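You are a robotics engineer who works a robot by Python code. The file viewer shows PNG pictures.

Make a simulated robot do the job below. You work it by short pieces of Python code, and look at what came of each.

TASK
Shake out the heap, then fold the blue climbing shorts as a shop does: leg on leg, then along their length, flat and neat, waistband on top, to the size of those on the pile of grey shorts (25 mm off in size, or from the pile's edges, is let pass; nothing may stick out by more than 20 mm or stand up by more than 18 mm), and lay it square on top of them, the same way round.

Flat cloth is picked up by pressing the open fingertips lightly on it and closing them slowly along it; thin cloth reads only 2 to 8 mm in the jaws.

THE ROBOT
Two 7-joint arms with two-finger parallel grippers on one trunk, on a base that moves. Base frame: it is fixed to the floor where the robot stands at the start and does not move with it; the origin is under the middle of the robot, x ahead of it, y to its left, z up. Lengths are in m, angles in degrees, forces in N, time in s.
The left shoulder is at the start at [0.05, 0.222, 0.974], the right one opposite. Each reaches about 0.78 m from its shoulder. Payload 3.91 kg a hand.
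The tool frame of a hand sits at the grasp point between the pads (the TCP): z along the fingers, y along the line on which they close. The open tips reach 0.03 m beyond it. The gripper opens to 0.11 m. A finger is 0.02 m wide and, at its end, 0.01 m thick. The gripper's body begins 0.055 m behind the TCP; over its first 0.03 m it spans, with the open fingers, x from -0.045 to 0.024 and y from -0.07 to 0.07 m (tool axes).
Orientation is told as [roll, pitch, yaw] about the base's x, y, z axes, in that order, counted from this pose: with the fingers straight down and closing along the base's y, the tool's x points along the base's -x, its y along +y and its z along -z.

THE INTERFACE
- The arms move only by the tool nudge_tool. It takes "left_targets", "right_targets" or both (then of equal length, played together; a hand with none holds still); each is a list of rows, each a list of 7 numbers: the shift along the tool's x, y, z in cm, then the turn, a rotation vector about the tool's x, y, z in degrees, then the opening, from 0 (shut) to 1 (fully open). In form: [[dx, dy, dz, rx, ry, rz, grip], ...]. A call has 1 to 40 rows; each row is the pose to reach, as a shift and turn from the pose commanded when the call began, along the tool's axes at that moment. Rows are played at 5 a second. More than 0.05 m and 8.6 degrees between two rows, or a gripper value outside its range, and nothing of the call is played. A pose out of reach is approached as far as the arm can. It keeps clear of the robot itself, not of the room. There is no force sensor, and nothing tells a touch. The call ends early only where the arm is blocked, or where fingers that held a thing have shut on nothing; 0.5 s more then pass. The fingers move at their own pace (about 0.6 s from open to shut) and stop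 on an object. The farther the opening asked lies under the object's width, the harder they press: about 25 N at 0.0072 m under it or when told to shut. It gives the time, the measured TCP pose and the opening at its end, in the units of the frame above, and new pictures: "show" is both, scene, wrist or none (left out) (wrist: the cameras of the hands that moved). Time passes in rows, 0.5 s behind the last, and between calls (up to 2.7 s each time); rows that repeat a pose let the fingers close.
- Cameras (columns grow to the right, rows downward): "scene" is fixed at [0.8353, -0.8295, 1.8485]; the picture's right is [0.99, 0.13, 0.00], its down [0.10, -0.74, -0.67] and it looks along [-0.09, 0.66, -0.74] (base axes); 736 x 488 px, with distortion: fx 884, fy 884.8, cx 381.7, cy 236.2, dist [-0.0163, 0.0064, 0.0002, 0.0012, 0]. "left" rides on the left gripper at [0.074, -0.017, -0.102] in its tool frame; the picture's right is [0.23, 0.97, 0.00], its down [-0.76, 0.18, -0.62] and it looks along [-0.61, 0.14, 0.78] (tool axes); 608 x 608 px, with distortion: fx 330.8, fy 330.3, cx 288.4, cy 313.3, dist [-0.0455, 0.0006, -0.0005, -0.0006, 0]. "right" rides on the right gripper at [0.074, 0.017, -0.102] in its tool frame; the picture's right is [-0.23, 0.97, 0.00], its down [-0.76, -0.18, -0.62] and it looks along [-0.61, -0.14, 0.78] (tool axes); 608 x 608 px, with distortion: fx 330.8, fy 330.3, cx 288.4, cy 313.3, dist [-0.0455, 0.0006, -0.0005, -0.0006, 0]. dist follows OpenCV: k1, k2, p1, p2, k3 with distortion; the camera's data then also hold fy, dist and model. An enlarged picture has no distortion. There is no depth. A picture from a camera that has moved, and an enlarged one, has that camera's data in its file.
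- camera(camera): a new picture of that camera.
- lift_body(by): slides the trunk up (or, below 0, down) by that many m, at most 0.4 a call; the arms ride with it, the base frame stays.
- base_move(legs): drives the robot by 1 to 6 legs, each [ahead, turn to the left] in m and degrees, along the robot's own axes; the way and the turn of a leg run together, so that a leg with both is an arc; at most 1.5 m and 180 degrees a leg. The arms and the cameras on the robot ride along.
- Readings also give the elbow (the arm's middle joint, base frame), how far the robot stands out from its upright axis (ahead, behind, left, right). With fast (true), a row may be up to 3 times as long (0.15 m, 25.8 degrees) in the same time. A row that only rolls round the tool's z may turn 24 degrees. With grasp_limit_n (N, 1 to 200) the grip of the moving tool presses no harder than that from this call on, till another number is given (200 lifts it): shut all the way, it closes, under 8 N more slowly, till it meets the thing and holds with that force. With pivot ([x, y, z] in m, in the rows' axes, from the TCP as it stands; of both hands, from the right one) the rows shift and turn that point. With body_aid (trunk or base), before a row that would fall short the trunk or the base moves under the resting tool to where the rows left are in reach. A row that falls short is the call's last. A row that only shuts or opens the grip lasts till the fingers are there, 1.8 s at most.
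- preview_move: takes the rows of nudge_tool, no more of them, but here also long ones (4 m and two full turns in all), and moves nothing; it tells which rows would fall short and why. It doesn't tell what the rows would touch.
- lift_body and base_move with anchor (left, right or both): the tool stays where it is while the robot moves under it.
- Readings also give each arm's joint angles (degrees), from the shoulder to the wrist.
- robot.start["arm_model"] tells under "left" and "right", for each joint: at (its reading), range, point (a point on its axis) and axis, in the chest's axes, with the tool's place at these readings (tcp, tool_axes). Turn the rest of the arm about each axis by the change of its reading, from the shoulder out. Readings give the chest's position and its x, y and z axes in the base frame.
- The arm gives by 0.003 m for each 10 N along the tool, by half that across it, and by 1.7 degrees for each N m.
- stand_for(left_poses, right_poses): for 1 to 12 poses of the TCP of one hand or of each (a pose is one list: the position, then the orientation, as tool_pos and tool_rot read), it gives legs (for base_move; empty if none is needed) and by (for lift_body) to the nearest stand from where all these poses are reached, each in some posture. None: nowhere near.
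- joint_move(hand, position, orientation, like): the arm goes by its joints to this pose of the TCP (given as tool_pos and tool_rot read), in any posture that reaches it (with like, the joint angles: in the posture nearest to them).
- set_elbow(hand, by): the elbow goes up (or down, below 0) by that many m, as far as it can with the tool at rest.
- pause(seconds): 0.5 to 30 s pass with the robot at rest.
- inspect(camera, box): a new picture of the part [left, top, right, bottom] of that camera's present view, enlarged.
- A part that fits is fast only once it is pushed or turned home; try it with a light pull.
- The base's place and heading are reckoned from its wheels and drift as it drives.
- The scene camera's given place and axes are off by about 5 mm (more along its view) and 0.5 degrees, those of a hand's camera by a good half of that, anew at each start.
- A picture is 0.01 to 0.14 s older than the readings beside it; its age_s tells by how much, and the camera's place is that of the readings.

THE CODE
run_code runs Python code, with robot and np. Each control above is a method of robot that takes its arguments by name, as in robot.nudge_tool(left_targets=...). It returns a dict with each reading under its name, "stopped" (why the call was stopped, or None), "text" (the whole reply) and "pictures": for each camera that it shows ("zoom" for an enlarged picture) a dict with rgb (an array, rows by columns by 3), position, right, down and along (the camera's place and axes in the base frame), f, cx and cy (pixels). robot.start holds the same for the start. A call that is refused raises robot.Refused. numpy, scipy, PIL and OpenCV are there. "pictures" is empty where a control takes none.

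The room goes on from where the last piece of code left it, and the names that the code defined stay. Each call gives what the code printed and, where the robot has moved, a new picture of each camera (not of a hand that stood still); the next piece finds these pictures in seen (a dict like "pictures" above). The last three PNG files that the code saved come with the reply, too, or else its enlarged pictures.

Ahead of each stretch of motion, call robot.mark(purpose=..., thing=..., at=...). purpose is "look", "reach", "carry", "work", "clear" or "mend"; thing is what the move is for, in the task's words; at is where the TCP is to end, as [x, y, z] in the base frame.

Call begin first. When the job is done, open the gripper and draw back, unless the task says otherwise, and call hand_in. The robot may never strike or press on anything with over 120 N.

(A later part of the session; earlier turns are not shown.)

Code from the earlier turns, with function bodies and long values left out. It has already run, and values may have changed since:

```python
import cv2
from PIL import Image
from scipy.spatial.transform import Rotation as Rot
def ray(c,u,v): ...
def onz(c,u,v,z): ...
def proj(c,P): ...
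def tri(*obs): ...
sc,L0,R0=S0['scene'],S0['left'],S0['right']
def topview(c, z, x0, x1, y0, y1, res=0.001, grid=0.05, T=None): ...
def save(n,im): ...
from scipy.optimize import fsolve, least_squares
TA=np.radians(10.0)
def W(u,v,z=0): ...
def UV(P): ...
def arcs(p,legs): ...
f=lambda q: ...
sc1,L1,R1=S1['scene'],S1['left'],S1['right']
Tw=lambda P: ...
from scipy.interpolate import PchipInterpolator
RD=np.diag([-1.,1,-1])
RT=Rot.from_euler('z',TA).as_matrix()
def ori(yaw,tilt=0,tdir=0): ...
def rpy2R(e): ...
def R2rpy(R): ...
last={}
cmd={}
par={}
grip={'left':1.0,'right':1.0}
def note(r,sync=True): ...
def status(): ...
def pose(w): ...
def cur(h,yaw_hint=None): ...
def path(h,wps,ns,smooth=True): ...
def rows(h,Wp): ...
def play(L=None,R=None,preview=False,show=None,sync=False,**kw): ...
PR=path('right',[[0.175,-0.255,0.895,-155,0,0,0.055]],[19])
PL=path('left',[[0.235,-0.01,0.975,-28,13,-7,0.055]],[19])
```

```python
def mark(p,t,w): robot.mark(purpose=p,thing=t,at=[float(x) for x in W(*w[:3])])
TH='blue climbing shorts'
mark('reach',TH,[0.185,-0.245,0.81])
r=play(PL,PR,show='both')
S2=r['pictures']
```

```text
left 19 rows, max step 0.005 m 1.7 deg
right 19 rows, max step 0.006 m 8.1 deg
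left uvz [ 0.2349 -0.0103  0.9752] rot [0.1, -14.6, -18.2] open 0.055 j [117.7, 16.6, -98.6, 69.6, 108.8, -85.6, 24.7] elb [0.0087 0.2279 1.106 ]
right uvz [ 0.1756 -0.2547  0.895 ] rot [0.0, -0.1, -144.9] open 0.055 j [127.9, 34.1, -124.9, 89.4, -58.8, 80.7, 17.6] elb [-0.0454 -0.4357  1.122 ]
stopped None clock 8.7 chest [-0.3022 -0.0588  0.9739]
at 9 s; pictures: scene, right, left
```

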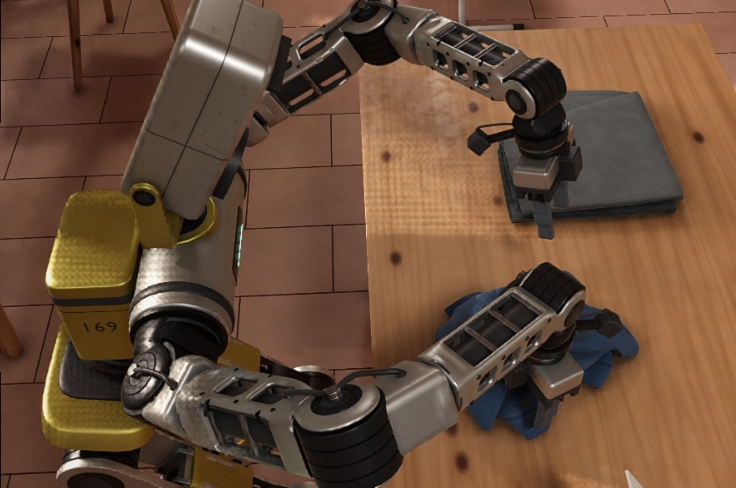

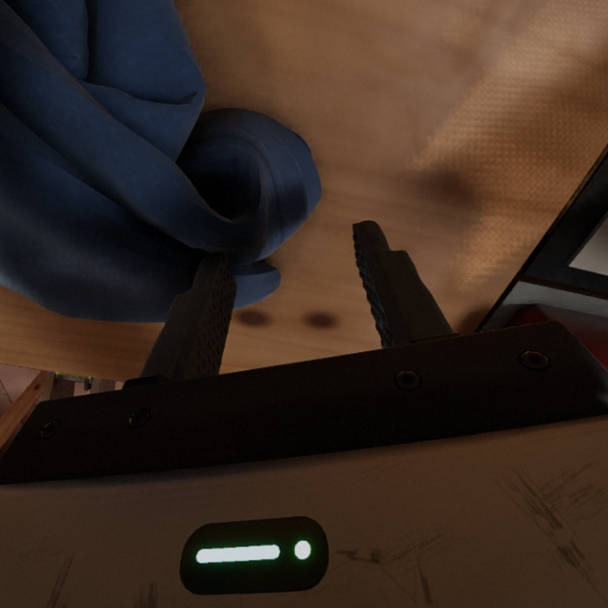

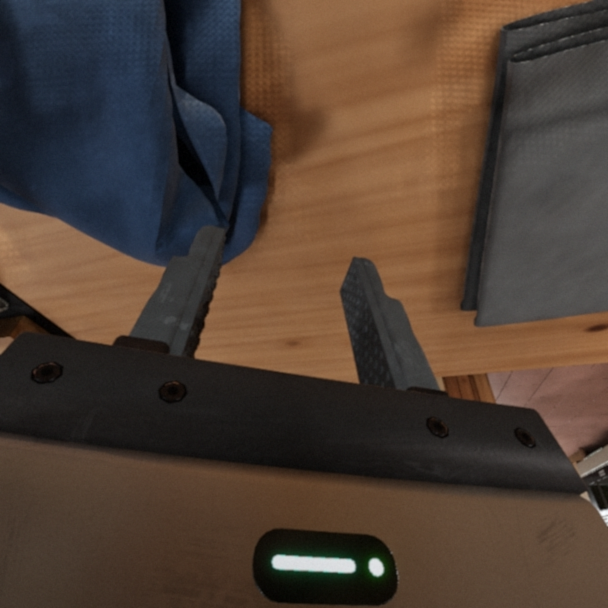

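```python
R2,L2=S2['right'],S2['left']
def blob(c,u,v,rad=22):
    g=c['rgb'].astype(float).sum(2); g=cv2.GaussianBlur(g,(0,0),1.5)
    u0,v0=int(u)-rad,int(v)-rad; p=g[v0:v0+2*rad+1,u0:u0+2*rad+1]
    lo=p[rad-5:rad+6,rad-5:rad+6].min(); hi=np.median(p)
    m=(p<(lo+hi)/2).astype('u1'); n,lab=cv2.connectedComponents(m); k=lab[rad,rad]
    yy,xx=np.nonzero(lab==k); return (xx.mean()+u0,yy.mean()+v0)
def T3(*o):
    P,e=tri(*o); return UV(P),e
for a,b in [((322,112),(321,320)),((392,79),(253,318))]:
    a=blob(R1,*a,rad=30);b=blob(R2,*b);print(a,b,T3((R1,*a),(R2,*b)))
print('pile bottom corner',T3((L1,348,260),(L2,503,27)),'top',T3((L1,345,279),(L2,509,59)))
print('hem corner',T3((L1,192,251),(L2,271,127)))
def bright(im,g=0.6): return (255*(im/255.)**g).astype('u1')
z1=robot.inspect(camera='right',box=[150,80,370,320])['pictures']['zoom']
save('z1.png',bright(z1['rgb']))
z2=robot.inspect(camera='left',box=[440,0,608,340])['pictures']['zoom']
save('z2.png',bright(z2['rgb'],0.8))
save('topR.png',bright(topview(R2,0.785,0.0,0.4,-0.45,0.0,0.0005,T=Tw)))
```

```text
(np.float64(323.60674157303373), np.float64(113.75561797752809)) (np.float64(320.0684210526316), np.float64(320.0315789473684)) (array([ 0.0903, -0.2954,  0.7967]), [0.0026, 0.0026])
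(np.float64(400.68380743982493), np.float64(82.75492341356673)) (np.float64(251.30978260869566), np.float64(317.08152173913044)) (array([ 0.083 , -0.2406,  0.7989]), [0.004, 0.004])
pile bottom corner (array([0.2122, 0.1132, 0.8129]), [0.0001, 0.0001]) top (array([0.2233, 0.1119, 0.8304]), [0.0003, 0.0003])
hem corner (array([ 0.2341, -0.0319,  0.8153]), [0.0004, 0.0004])
at 10 s; pictures: z1.png, z2.png, topR.png
```

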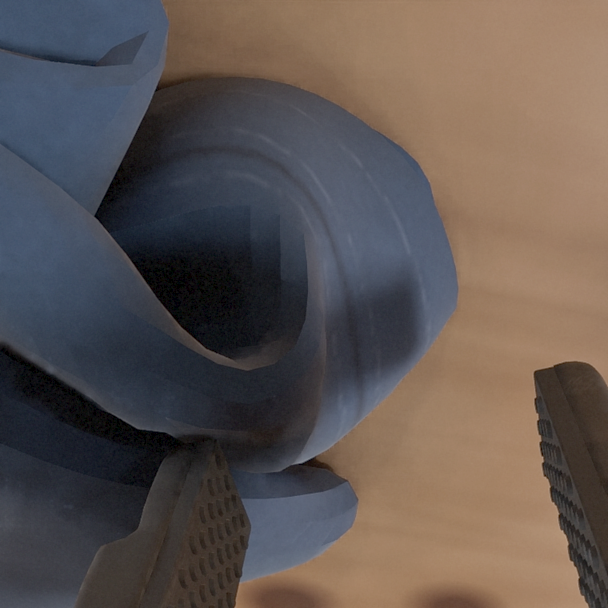

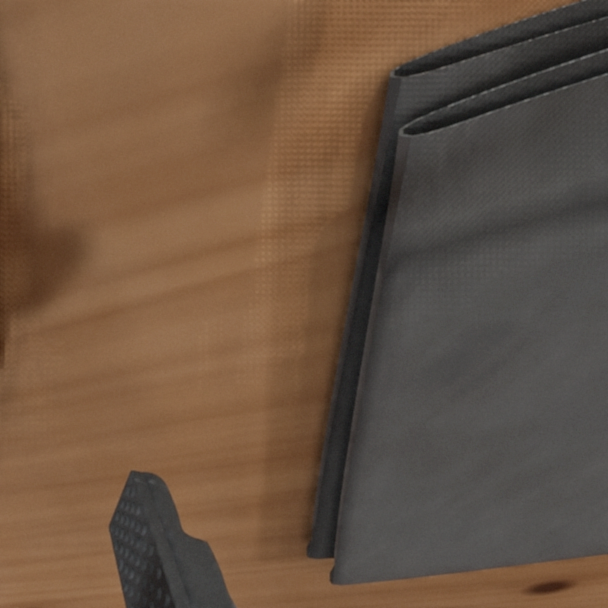

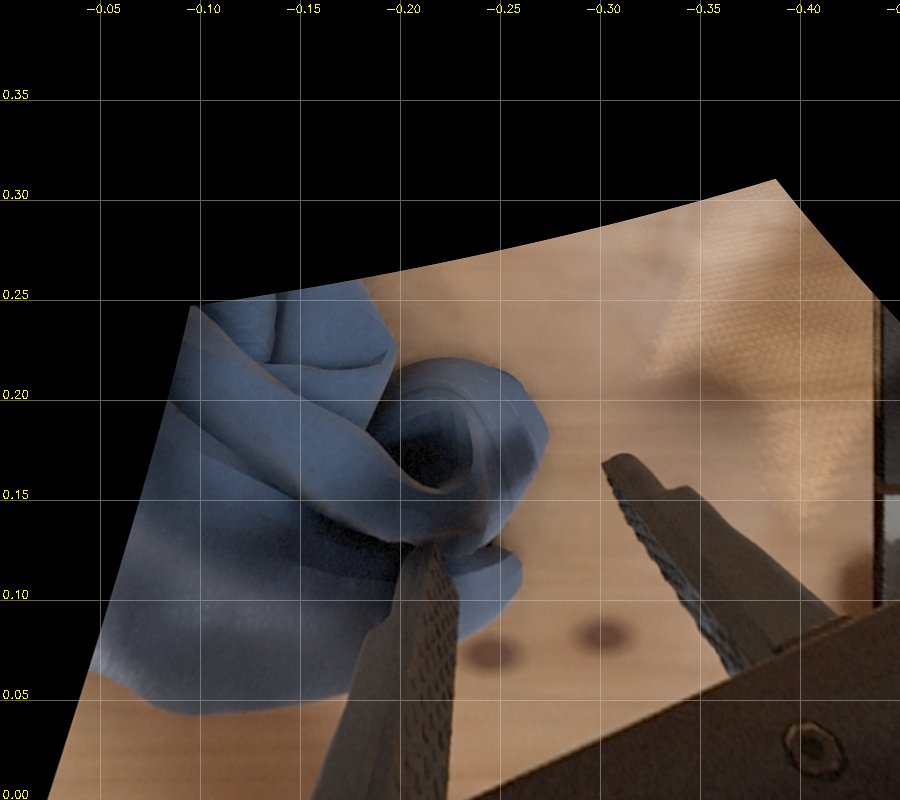

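```python
z1=robot.inspect(camera='right',box=[230,150,335,270])['pictures']['zoom']
save('z1.png',bright(z1['rgb']))
z2=robot.inspect(camera='scene',box=[490,380,610,450])['pictures']['zoom']
save('z2.png',bright(z2['rgb']))
import os; print(sorted(os.listdir('.')))
im=np.array(Image.open('004_zoom.png'))[200:486,0:400,:3]
save('z3.png',bright(cv2.resize(im,None,fx=2.2,fy=2.2,interpolation=cv2.INTER_CUBIC)))
print(T3((R1,371,223),(R2,321,193)))
```

```text
['.link', '.mark', '.new', '.shown', 'now.json', 'pics', 'printed.txt', 'top.png', 'topL.png', 'topR.png', 'z1.png', 'z2.png']
Traceback (most recent call last):
  File "code13", line 7, in <module>
    im=np.array(Image.open('004_zoom.png'))[200:486,0:400,:3]
                ~~~~~~~~~~^^^^^^^^^^^^^^^^
FileNotFoundError: [Errno 2] No such file or directory: '004_zoom.png'
at 10 s; pictures: z1.png, z2.png
```

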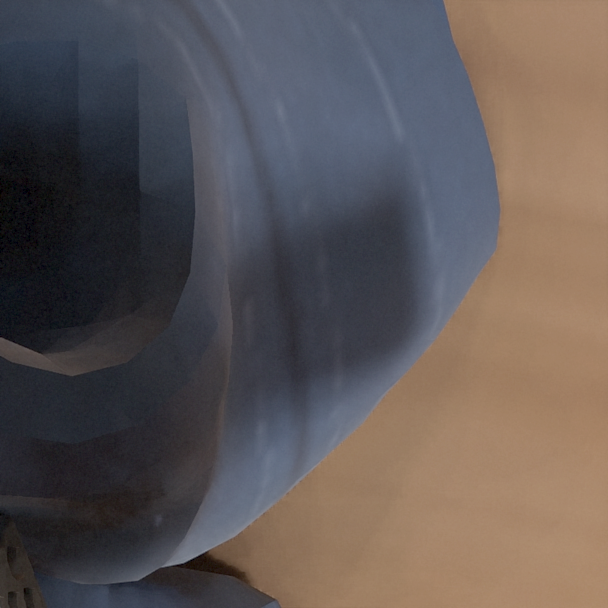

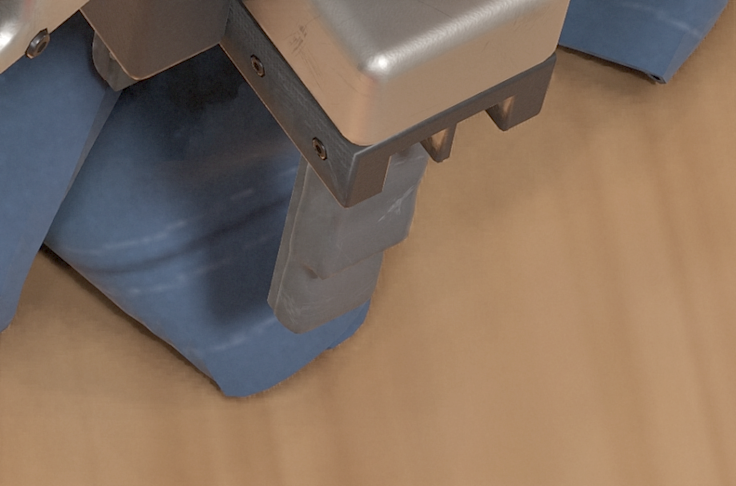

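```python
print(T3((R1,371,221),(R2,321,196)), UV(onz(R2,321,196,0.80)), UV(onz(R1,371,221,0.80)))
ZT=0.798
def tips(w):
    p,R=pose(w); o=w[6]/2; out=[]
    for s in(1,-1):
        out.append([p+R@np.array([a,s*b,0.03]) for a,b in[(-.01,o),(.01,o),(.01,o+.01),(-.01,o+.01)]])
    return np.array(out)
def draw(c,ws,sc_=1,g=0.7,pts=()):
    im=cv2.resize(bright(c['rgb'],g),None,fx=sc_,fy=sc_,interpolation=cv2.INTER_CUBIC)
    for w in ws:
        for q in tips(w):
            cv2.polylines(im,[np.round((proj(c,q)+0.5)*sc_).astype('i4')],True,(255,255,0),1)
    for p in pts:
        q=np.round((proj(c,W(*p))[0]+0.5)*sc_).astype(int); cv2.circle(im,tuple(int(x) for x in q),3,(255,0,0),-1)
    return im
gA=[0.186,-0.249,ZT+0.03,-145,0,0,0.06]
save('a.png',draw(R2,[gA],2)[100:800,200:900]); save('b.png',draw(R1,[gA],2)[150:700,550:1100])
```

```text
(array([ 0.1843, -0.2694,  0.7951]), [0.0036, 0.0036]) [ 0.1871 -0.2719  0.8   ] [ 0.1806 -0.2669  0.8   ]
at 10 s; pictures: a.png, b.png
```

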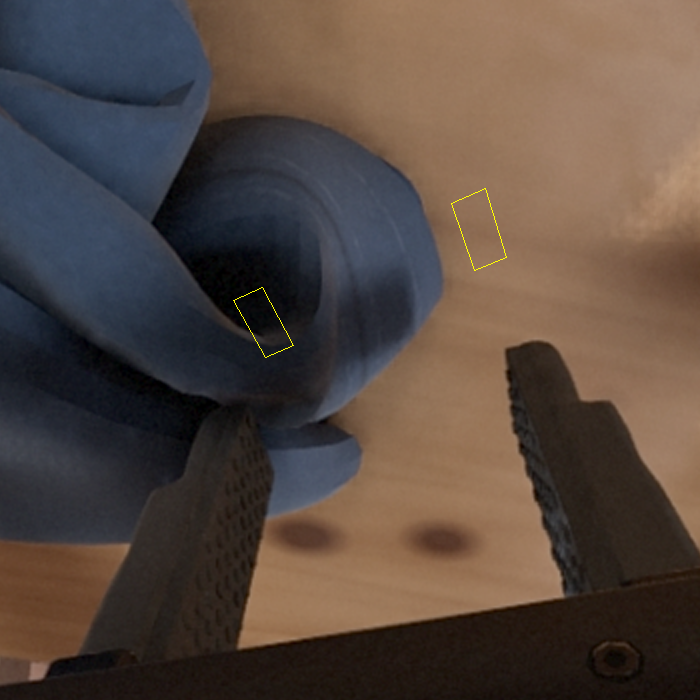

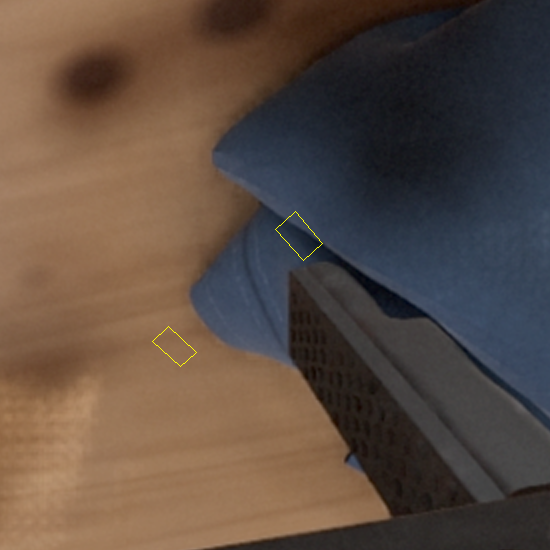

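```python
mark('reach',TH,gA)
PR=path('right',[[0.186,-0.250,0.85,-145,0,0,0.055],[0.186,-0.250,0.829,-145,0,0,0.055]],[3,3])
r=play(None,PR,show='both')
```

```text
right 6 rows, max step 0.019 m 4.8 deg
left uvz [ 0.2349 -0.0098  0.9748] rot [0.1, -14.7, -18.2] open 0.055 j [117.6, 16.7, -98.7, 69.6, 108.7, -85.5, 24.8] elb [0.0087 0.2279 1.106 ]
right uvz [ 0.1864 -0.249   0.8344] rot [-0.5, 0.0, -135.1] open 0.055 j [119.8, 33.5, -124.9, 89.2, -63.7, 74.5, 9.2] elb [-0.0256 -0.4331  1.092 ]
stopped None clock 12.1 chest [-0.3028 -0.0586  0.9741]
at 12 s; pictures: scene, right
```

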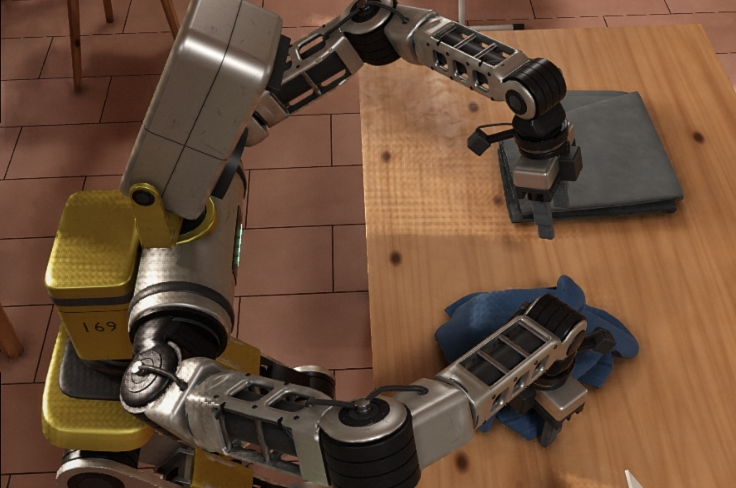

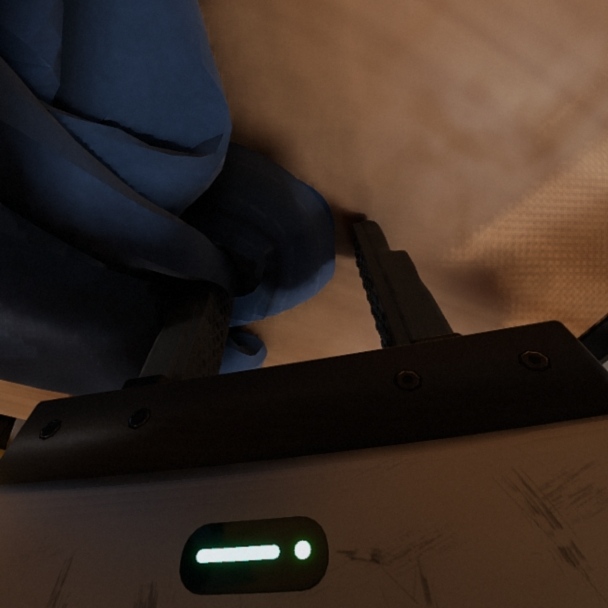

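```python
R3=r['pictures']['right']
z1=robot.inspect(camera='right',box=[150,120,410,380])['pictures']['zoom']
save('z1.png',bright(z1['rgb'],0.5))
z2=robot.inspect(camera='scene',box=[480,380,600,460])['pictures']['zoom']
save('z2.png',bright(z2['rgb']))
```

```text
at 12 s; pictures: z1.png, z2.png
```

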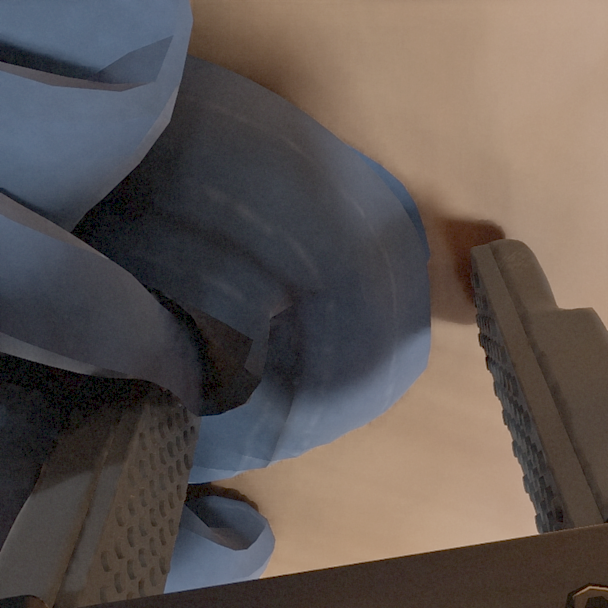

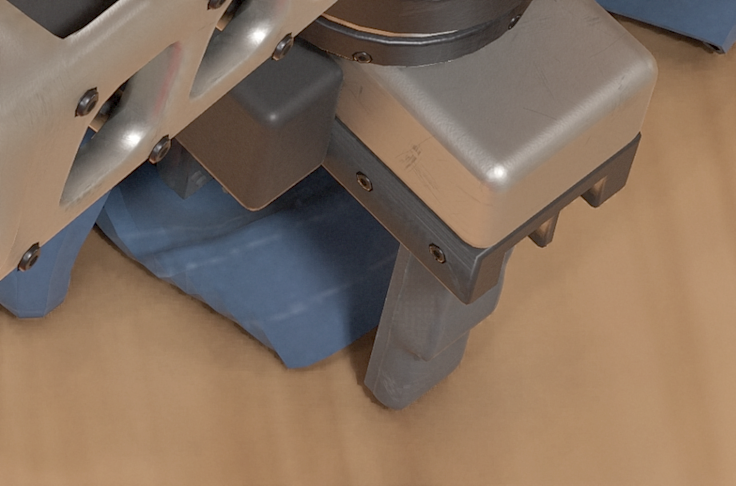

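```python
mark('reach',TH,gA)
b=[0.186,-0.251,0.8295,-145,-2.3,3.3]
PR=np.array([b+[0.055],b+[0.055]]+[b+[o] for o in (0.047,0.039,0.031,0.023,0.014,0.0,0.0)])
r=play(None,PR,show='wrist')
```

```text
right 9 rows, max step 0.001 m 4.0 deg
left uvz [ 0.2348 -0.0097  0.975 ] rot [0.1, -14.7, -18.2] open 0.055 j [117.6, 16.6, -98.7, 69.5, 108.7, -85.6, 24.7] elb [0.0087 0.2279 1.106 ]
right uvz [ 0.186  -0.2497  0.8342] rot [-4.5, 0.4, -134.9] open 0.0105 j [118.3, 35.0, -123.4, 87.6, -61.1, 75.1, 6.2] elb [-0.0257 -0.4392  1.084 ]
stopped None clock 15.3 chest [-0.3029 -0.0585  0.9739]
at 16 s; pictures: scene, right
```

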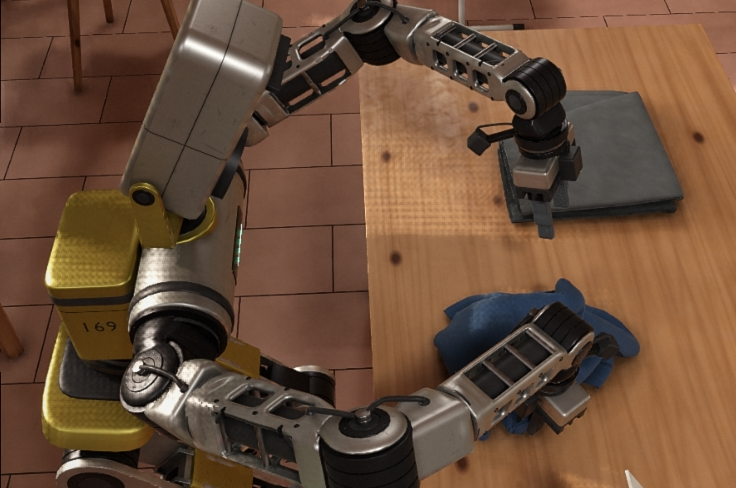

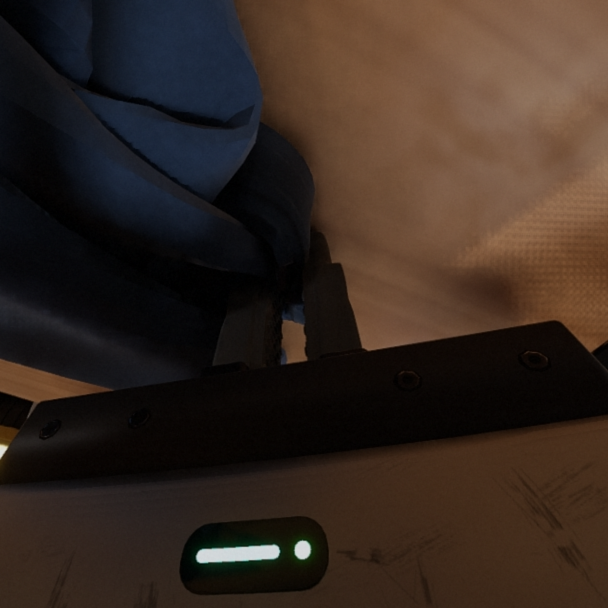

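```python
R4=r['pictures']['right']
z1=robot.inspect(camera='right',box=[180,130,400,370])['pictures']['zoom']
save('z1.png',bright(z1['rgb'],0.42))
z2=robot.inspect(camera='scene',box=[470,360,630,460])['pictures']['zoom']
save('z2.png',bright(z2['rgb']))
```

```text
at 16 s; pictures: z1.png, z2.png
```

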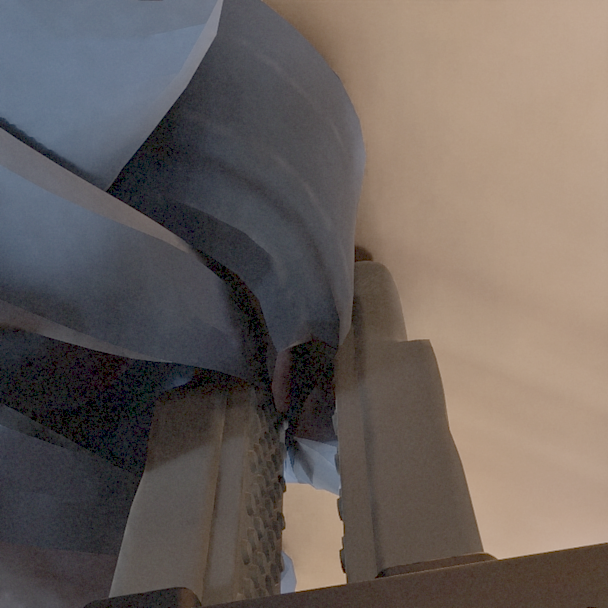

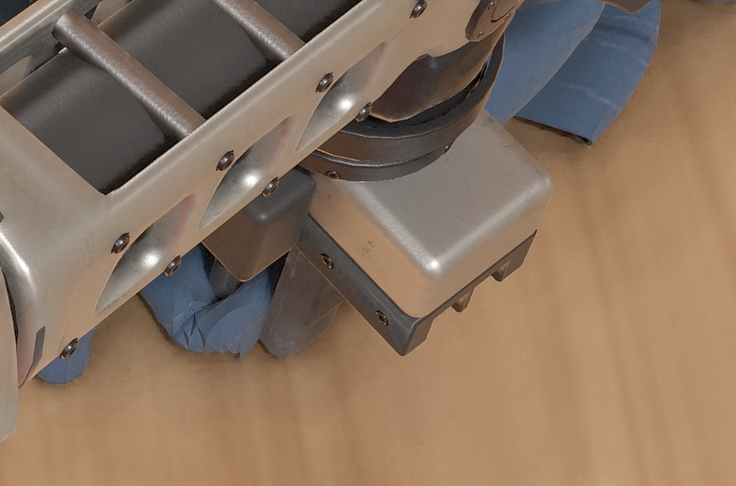

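```python
mark('reach',TH,[0.295,-0.168,0.828])
PR=path('right',[[0.175,-0.26,0.86,-135,2,2,0],[0.145,-0.285,0.875,-105,15,0,0]],[3,7])
PL=path('left',[[0.25,-0.05,0.96,-28,15,-8,0.055],[0.283,-0.15,0.905,-28,20,-11,0.055]],[4,6])
p=play(PL,PR,preview=True)
if 'every row is in reach' in p['text']:
    r=play(PL,PR,show='both'); S3=r['pictures']
```

```text
left 10 rows, max step 0.024 m 1.2 deg
right 10 rows, max step 0.013 m 5.3 deg
every row is in reach
left 10 rows, max step 0.024 m 1.2 deg
right 10 rows, max step 0.013 m 5.3 deg
left uvz [ 0.2835 -0.1505  0.9048] rot [-0.2, -22.7, -18.0] open 0.055 j [107.1, -8.1, -100.2, 44.9, 101.3, -72.6, 25.5] elb [0.0289 0.1005 1.057 ]
right uvz [ 0.1452 -0.2847  0.8753] rot [14.4, 3.7, -94.4] open 0.0085 j [131.1, 49.7, -124.4, 112.2, -79.1, 71.4, -19.8] elb [-0.093  -0.4984  1.101 ]
stopped None clock 18.2 chest [-0.3022 -0.0588  0.9744]
at 19 s; pictures: scene, right, left
```

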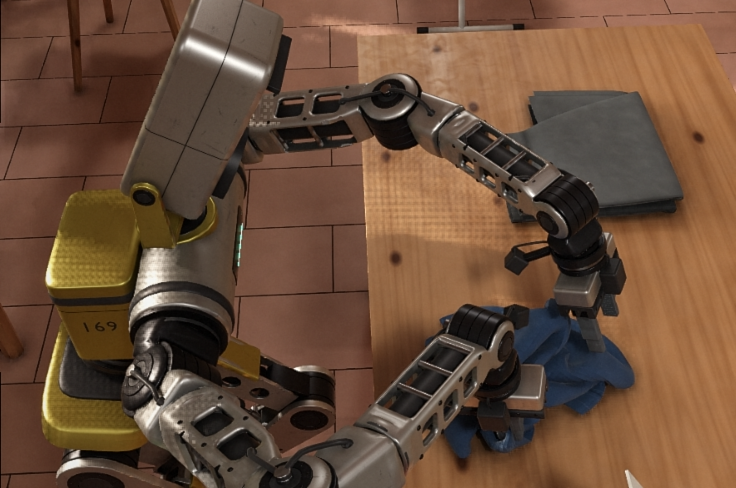

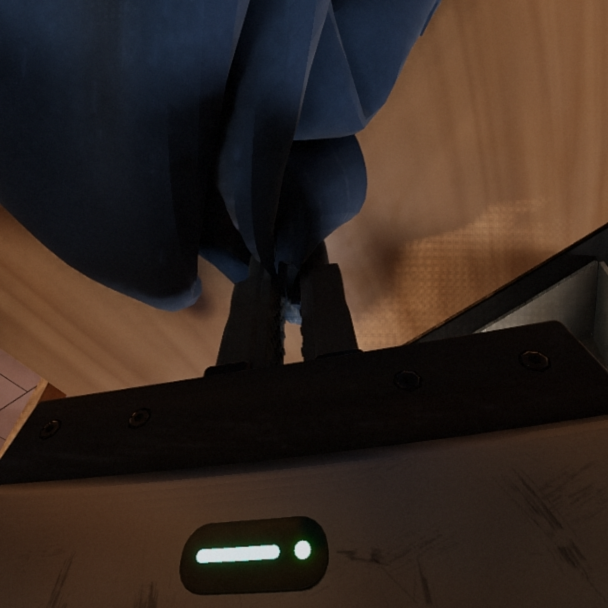

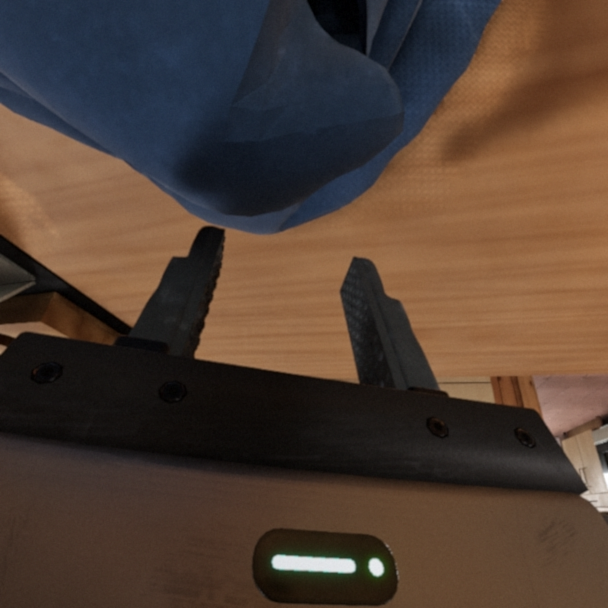

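```python
z2=robot.inspect(camera='scene',box=[430,290,650,470])['pictures']['zoom']
save('z2.png',bright(z2['rgb']))
z3=robot.inspect(camera='scene',box=[530,340,650,430])['pictures']['zoom']
save('z3.png',bright(z3['rgb']))
z1=robot.inspect(camera='right',box=[150,20,450,340])['pictures']['zoom']
save('z1.png',bright(z1['rgb'],0.5))
```

```text
at 21 s; pictures: z2.png, z3.png, z1.png
```

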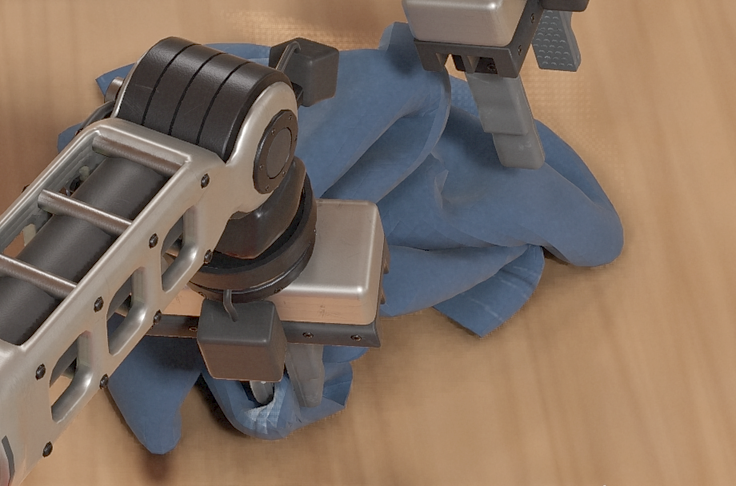

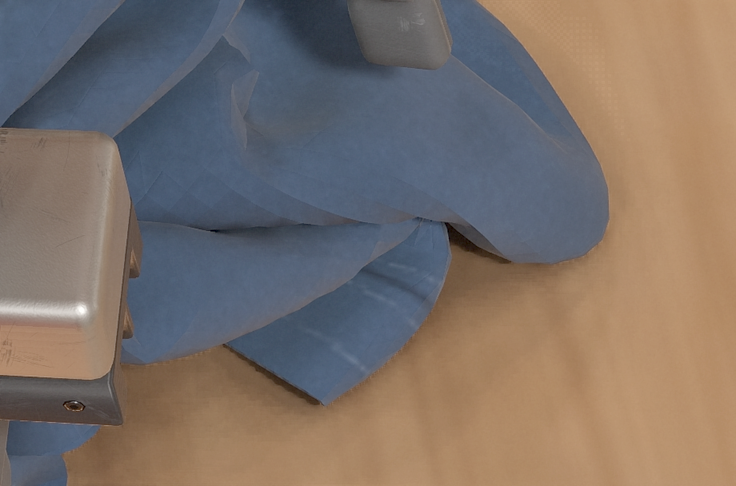

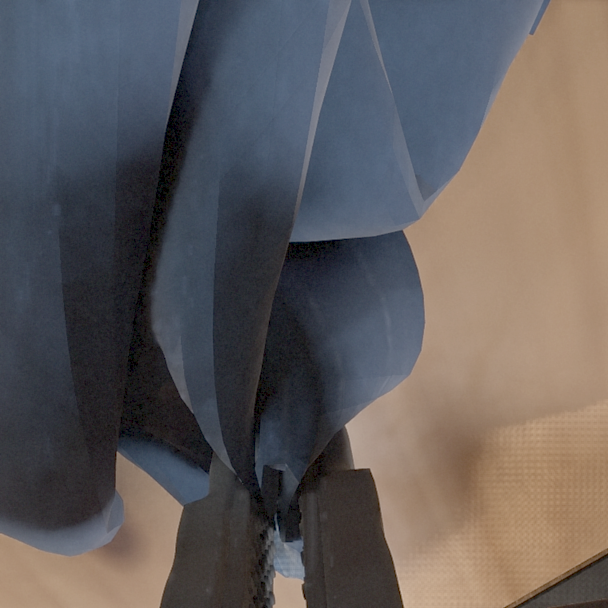

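```python
ZT=0.799
def fitcam(c,obs,sp=0.03,sr=1.0):
    Rc=np.stack([c['right'],c['down'],c['along']],1); U,_,Vt=np.linalg.svd(Rc); Rc=U@Vt
    def mk(x):
        R=Rot.from_rotvec(x[3:]).as_matrix()@Rc
        return dict(position=c['position']+x[:3],right=R[:,0],down=R[:,1],along=R[:,2])
    def res(x):
        m=mk(x); e=[]
        for cc,P,px in obs:
            k=cc['f']/884.; e+=list((proj({**cc,**m},P)[0]-px)/k/1.5)
        return np.r_[e,x[:3]/sp,np.degrees(x[3:])/sr]
    s=least_squares(res,np.zeros(6)); print('fit',s.x[:3],np.degrees(s.x[3:]),'res px',np.round(res(s.x)[:-6]*1.5,1)); return mk(s.x)
K1=W(0.0903,-0.2954,ZT);K2=W(0.082,-0.2406,ZT)
K3=onz(L1,*blob(L1,403,254,14),ZT);K4=onz(L1,603,289,ZT)
print(UV(K3),UV(K4),UV(onz(R2,320,320,ZT)),UV(onz(R2,251.3,317,ZT)),UV(onz(R1,323.6,113.8,ZT)),UV(onz(R1,393,79,ZT)))
obs=[(sc,K1,blob(sc,461,463,14)),(sc,K2,blob(sc,451,425,14)),(sc,K3,(498,200.5)),(sc,K4,blob(sc,473,107,12)),(sc,W(0.2233,0.1119,0.8304),(522.5,214.5))]
SC=fitcam(sc,obs)
def S(c): return {**c,**SC}
for nm,px in [('corner',(325,404)),('top edge',(228,345)),('side1',(400,352)),('side2',(440,290)),('fold1',(300,310)),('fold2',(380,255))]:
    print(nm,UV(onz(S(z3),*px,0.803)))
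scn=robot.camera(camera='scene')['pictures']['scene']
save('top.png',bright(topview(S(scn),0.803,0.05,0.45,-0.40,0.05,0.0005,T=Tw)))
```

```text
[0.202  0.1693 0.799 ] [0.1878 0.4075 0.799 ] [ 0.0931 -0.2971  0.799 ] [ 0.0851 -0.2443  0.799 ] [ 0.0891 -0.2932  0.799 ] [ 0.0785 -0.2418  0.799 ]
fit [-0.0254  0.0027 -0.0088] [-0.1044 -0.099  -0.1072] res px [ 0.4 -0.3 -0.2  0.8  1.5  0.8  0.9  0.2 -2.6 -1.4]
corner [ 0.2581 -0.2345  0.803 ]
top edge [ 0.2372 -0.2168  0.803 ]
side1 [ 0.2797 -0.2207  0.803 ]
side2 [ 0.2935 -0.2034  0.803 ]
fold1 [ 0.2571 -0.2076  0.803 ]
fold2 [ 0.2805 -0.1925  0.803 ]
at 21 s; pictures: top.png
```

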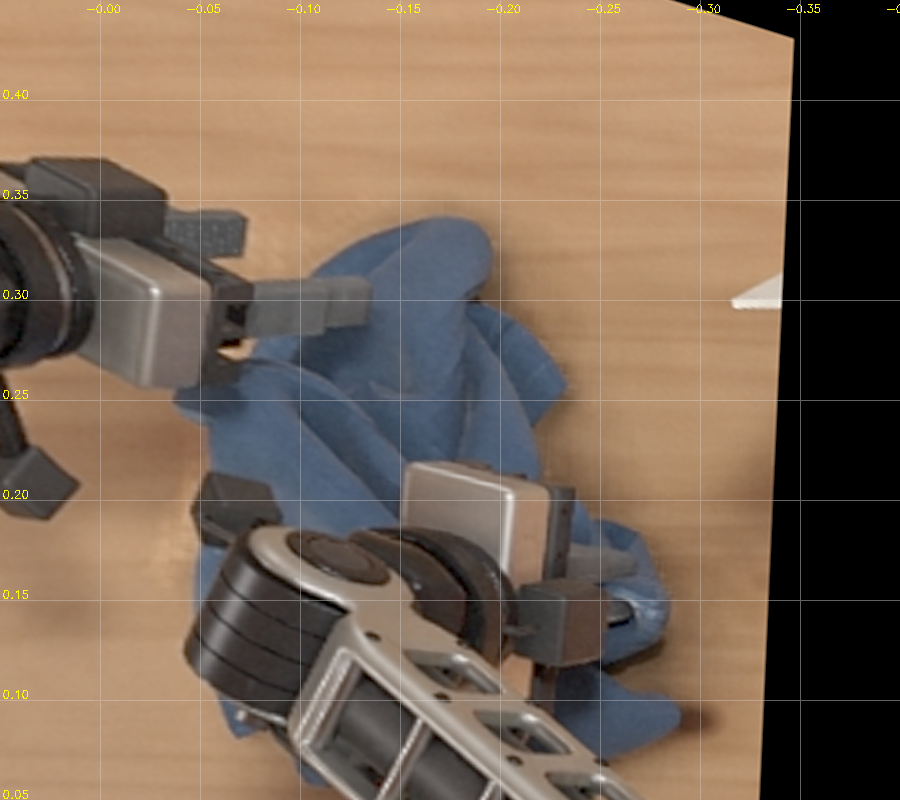

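```python
mark('reach',TH,[0.27,-0.222,0.83])
r=robot.base_move(legs=[[0.10,0]],anchor='both'); note(r); status()
print(cur('left'),cur('right'))
PL=path('left',[[0.272,-0.215,0.895,-218,6,-4,0.05]],[23])
p=play(PL,None,preview=True)
```

```text
left uvz [ 0.2794 -0.1489  0.9049] rot [-0.2, -22.7, -18.0] open 0.055 j [115.9, 2.7, -102.7, 80.0, 100.6, -68.6, 49.3] elb [0.1149 0.1564 1.1   ]
right uvz [ 0.1413 -0.2838  0.8752] rot [14.3, 3.7, -94.5] open 0.0085 j [140.2, 60.9, -125.0, 134.3, -80.2, 76.4, -8.3] elb [-0.0483 -0.5337  1.088 ]
stopped None clock 23.9 chest [-0.2062 -0.0587  0.9737]
[  0.2794  -0.1489   0.9049 -28.0401  19.9464 -10.8383   0.055 ] [   0.1413   -0.2838    0.8752 -104.9643   14.7611   -0.0755    0.    ]
left 23 rows, max step 0.003 m 8.3 deg
left hand would fall short: row 22, 23 (row 22: the arm would meet the robot's body; short by 0.0 m and 39.0 degrees; another posture of the arm reaches the last pose; with body_aid the robot looks for a place from which the rows are in reach)
at 24 s; pictures: scene, right, left
```

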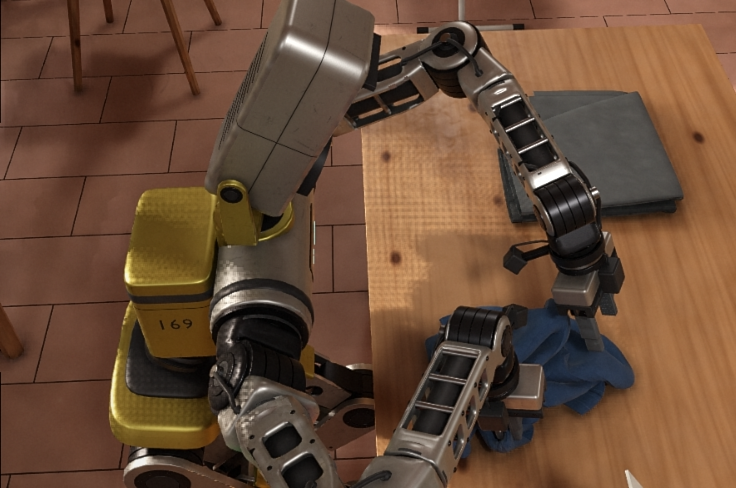

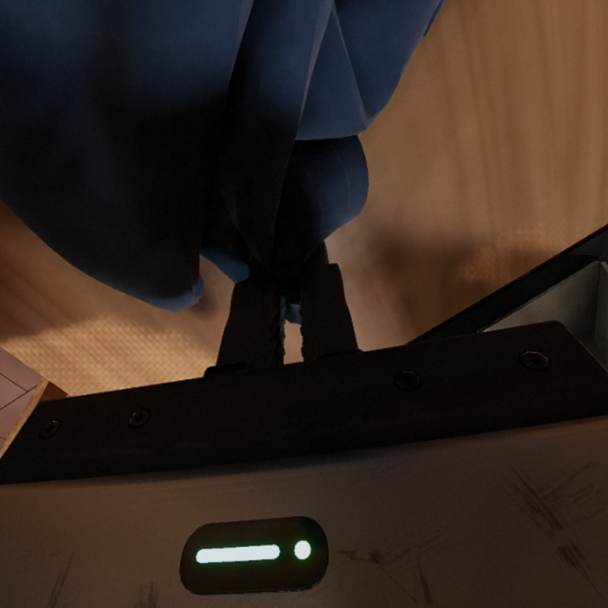

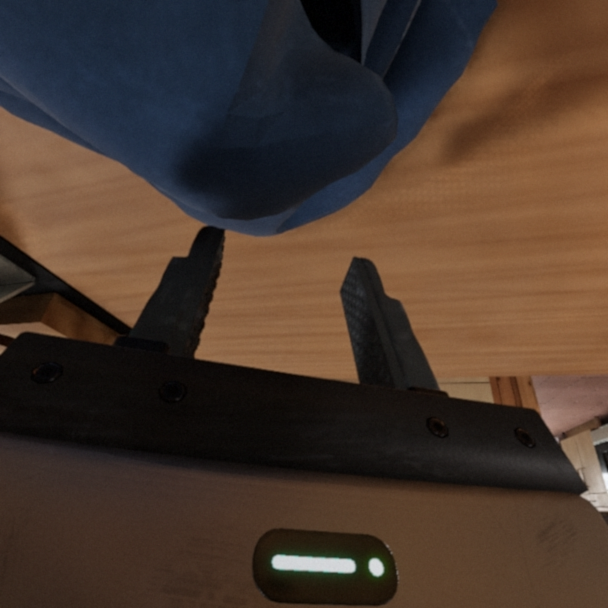

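```python
def tipw(w):
    p,R=pose(w); return UV(p+R[:,2]*0.03)
def attip(t,yaw,tu,tv,o):
    w=[*t,yaw,tu,tv,o]; p,R=pose(w); return [*UV(p-R[:,2]*0.03),yaw,tu,tv,o]
tR=tipw(cur('right')); print(tR)
for yR,tu,tv in [(-105,18,20),(-90,22,25),(-80,25,25)]:
    PR=path('right',[attip(tR,yR,tu,tv,0),attip(tR,yR,tu,tv,0),attip(tR,yR,tu,tv,0)],[10,13,4])
    PL=path('left',[[0.275,-0.215,0.885,-218,4,-4,0.05],[0.27,-0.222,0.83,-222,3,-3,0.05]],[23,4],smooth=False)
    p=play(PL,PR,preview=True)
```

```text
[ 0.1489 -0.2839  0.8462]
left 27 rows, max step 0.014 m 8.3 deg
right 27 rows, max step 0.002 m 2.9 deg
left hand would fall short: row 22, 23, 24, 25, 26, 27 (row 22: the arm would meet the robot's body; short by 0.0 m and 38.0 degrees; another posture of the arm reaches the last pose; with body_aid the robot looks for a place from which the rows are in reach)
left 27 rows, max step 0.014 m 8.3 deg
right 27 rows, max step 0.002 m 4.1 deg
left hand would fall short: row 22, 23, 24, 25, 26, 27 (row 22: the arm would meet the robot's body; short by 0.0 m and 38.0 degrees; another posture of the arm reaches the last pose; with body_aid the robot looks for a place from which the rows are in reach)
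left 27 rows, max step 0.014 m 8.3 deg
right 27 rows, max step 0.002 m 5.0 deg
left hand would fall short: row 22, 23, 24, 25, 26, 27 (row 22: the arm would meet the robot's body; short by 0.0 m and 38.0 degrees; another posture of the arm reaches the last pose; with body_aid the robot looks for a place from which the rows are in reach)
at 24 s; pictures: scene
```

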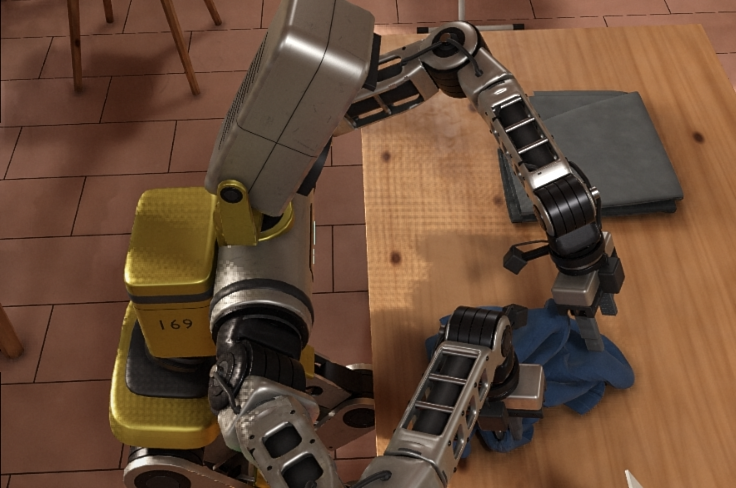

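```python
for w in ([0.31,-0.19,0.885,-218,10,-6,0.05],[0.275,-0.215,0.885,-190,4,-4,0.05],[0.275,-0.15,0.885,-218,4,-4,0.05],[0.275,-0.215,0.885,-45,4,-4,0.05],[0.275,-0.215,0.885,-218,-5,-12,0.05]):
    print(w); p=play(path('left',[w],[23]),None,preview=True)
```

```text
[0.31, -0.19, 0.885, -218, 10, -6, 0.05]
left 23 rows, max step 0.002 m 8.3 deg
left hand would fall short: row 22, 23 (row 22: the arm would meet the robot's body; short by 0.0 m and 31.0 degrees; another posture of the arm reaches the last pose; with body_aid the robot looks for a place from which the rows are in reach)
[0.275, -0.215, 0.885, -190, 4, -4, 0.05]
left 23 rows, max step 0.003 m 7.1 deg
every row is in reach
[0.275, -0.15, 0.885, -218, 4, -4, 0.05]
left 23 rows, max step 0.001 m 8.3 deg
left hand would fall short: row 22, 23 (row 22: the arm would meet the robot's body; short by 0.0 m and 26.0 degrees; another posture of the arm reaches the last pose; with body_aid the robot looks for a place from which the rows are in reach)
[0.275, -0.215, 0.885, -45, 4, -4, 0.05]
left 23 rows, max step 0.003 m 1.0 deg
every row is in reach
[0.275, -0.215, 0.885, -218, -5, -12, 0.05]
left 23 rows, max step 0.003 m 8.2 deg
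left hand would fall short: row 23 (row 23: joint 2 at its end (1 is at the shoulder); short by 0.002 m and 68.0 degrees; another posture of the arm reaches the last pose; with body_aid the robot looks for a place from which the rows are in reach)
at 24 s; pictures: scene
```

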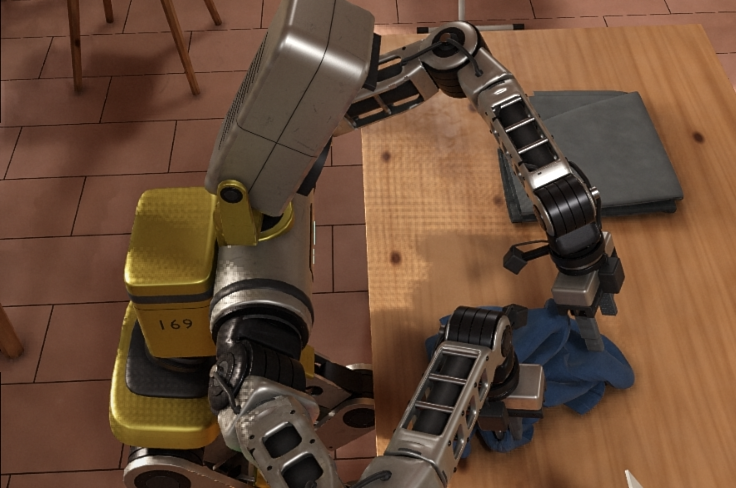

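```python
def rows(h,Wp):
    p0,R0_=cmd[h]; out=[]; pp,Rp=p0,R0_; md=ma=0; rv0=np.zeros(3)
    for w in Wp:
        p,R=pose(w)
        md=max(md,np.linalg.norm(p-pp)); ma=max(ma,np.degrees(Rot.from_matrix(Rp.T@R).magnitude())); pp,Rp=p,R
        rv=Rot.from_matrix(R0_.T@R).as_rotvec(degrees=True); n=np.linalg.norm(rv)
        if n>90:
            alt=rv*(n-360)/n
            if np.linalg.norm(alt-rv0)<np.linalg.norm(rv-rv0): rv=alt
        rv0=rv
        out.append([*map(float,100*R0_.T@(p-p0)),*map(float,rv),float(np.clip(w[6]/0.11,0,1))])
    return out,md,ma
PL=path('left',[[0.275,-0.215,0.885,-218,4,-4,0.05],[0.27,-0.222,0.83,-222,3,-3,0.05]],[23,4],smooth=False)
p=play(PL,None,preview=True)
```

```text
left 27 rows, max step 0.014 m 8.3 deg
every row is in reach
at 24 s; pictures: scene
```

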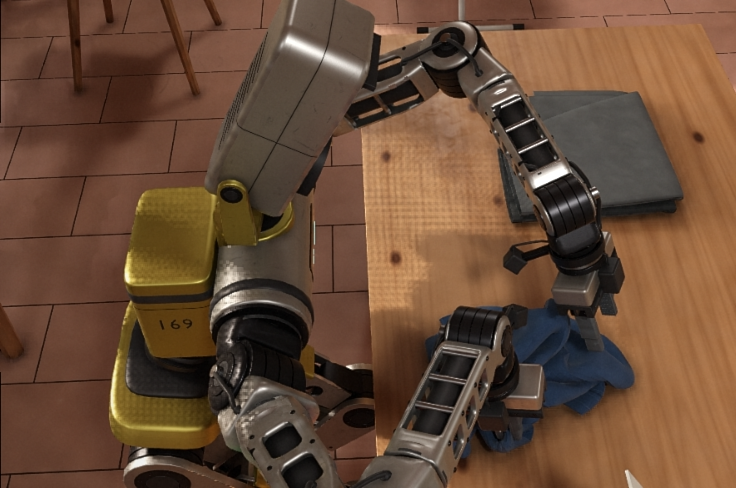

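```python
mark('reach',TH,[0.27,-0.222,0.83])
PL=path('left',[[0.272,-0.222,0.885,-220,4,-4,0.05]],[23])
PR=path('right',[attip(tR,-98,16,12,0)],[23])
r=play(PL,PR,show='both'); S4=r['pictures']
```

```text
left 23 rows, max step 0.003 m 8.4 deg
right 23 rows, max step 0.000 m 0.6 deg
left uvz [ 0.272  -0.2221  0.885 ] rot [0.6, 5.6, 149.8] open 0.052 j [103.8, -21.7, -90.7, 39.0, 101.1, -90.9, -158.7] elb [0.1054 0.0332 1.038 ]
right uvz [ 0.1413 -0.2903  0.8743] rot [14.4, 14.0, -86.1] open 0.0085 j [138.9, 73.0, -124.1, 134.5, -78.6, 71.7, -23.8] elb [-0.0827 -0.5612  1.044 ]
stopped None clock 29.4 chest [-0.2059 -0.0585  0.974 ]
at 29 s; pictures: scene, right, left
```

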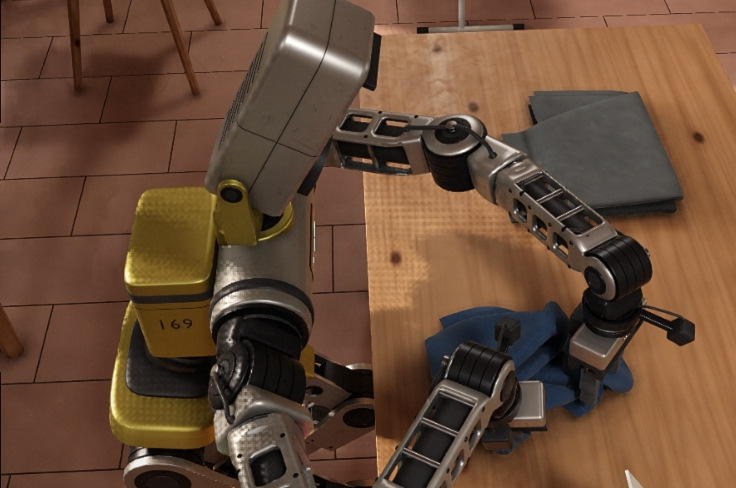

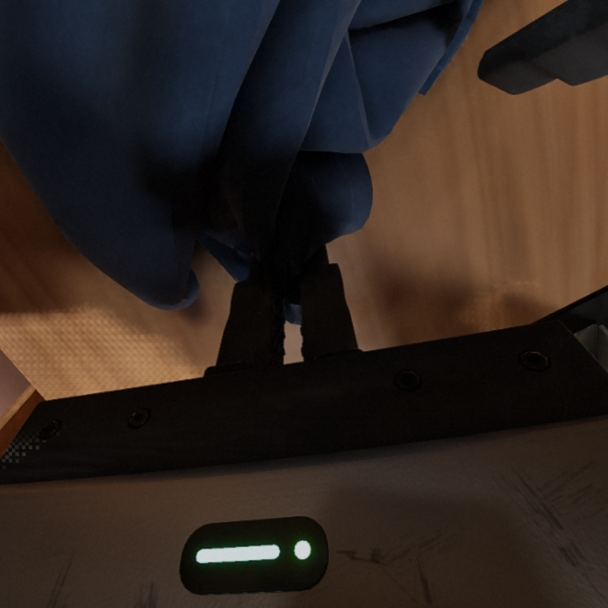

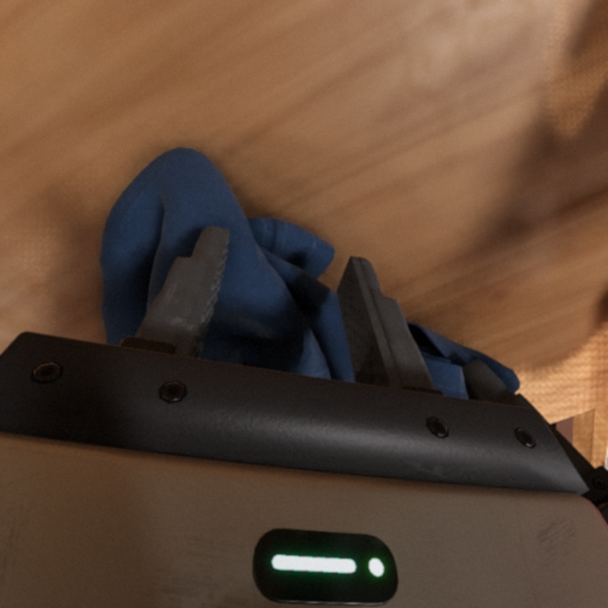

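```python
L5,R5=S4['left'],S4['right']
zl=robot.inspect(camera='left',box=[200,170,380,350])['pictures']['zoom']
print(UV(onz(L5,334,250,0.802)),UV(onz(R5,423,95,0.802)),T3((L5,334,250),(R5,423,95)))
gB=[0.268,-0.224,0.83,-228,3,-3,0.05]
save('z1.png',draw(zl,[gB],1,0.6))
save('topL.png',bright(topview(L5,0.802,0.18,0.36,-0.30,-0.12,0.0003,grid=0.02,T=Tw)))
save('topR.png',bright(topview(R5,0.802,0.18,0.36,-0.30,-0.12,0.0003,grid=0.02,T=Tw),0.5))
print(UV(L5['position']),UV(R5['position']))
```

```text
[ 0.2467 -0.2439  0.802 ] [ 0.2565 -0.2419  0.802 ] (array([ 0.2507, -0.243 ,  0.8111]), [0.0011, 0.0011])
[ 0.3329 -0.2494  0.9938] [ 0.1373 -0.2431  0.9921]
at 29 s; pictures: z1.png, topL.png, topR.png
```

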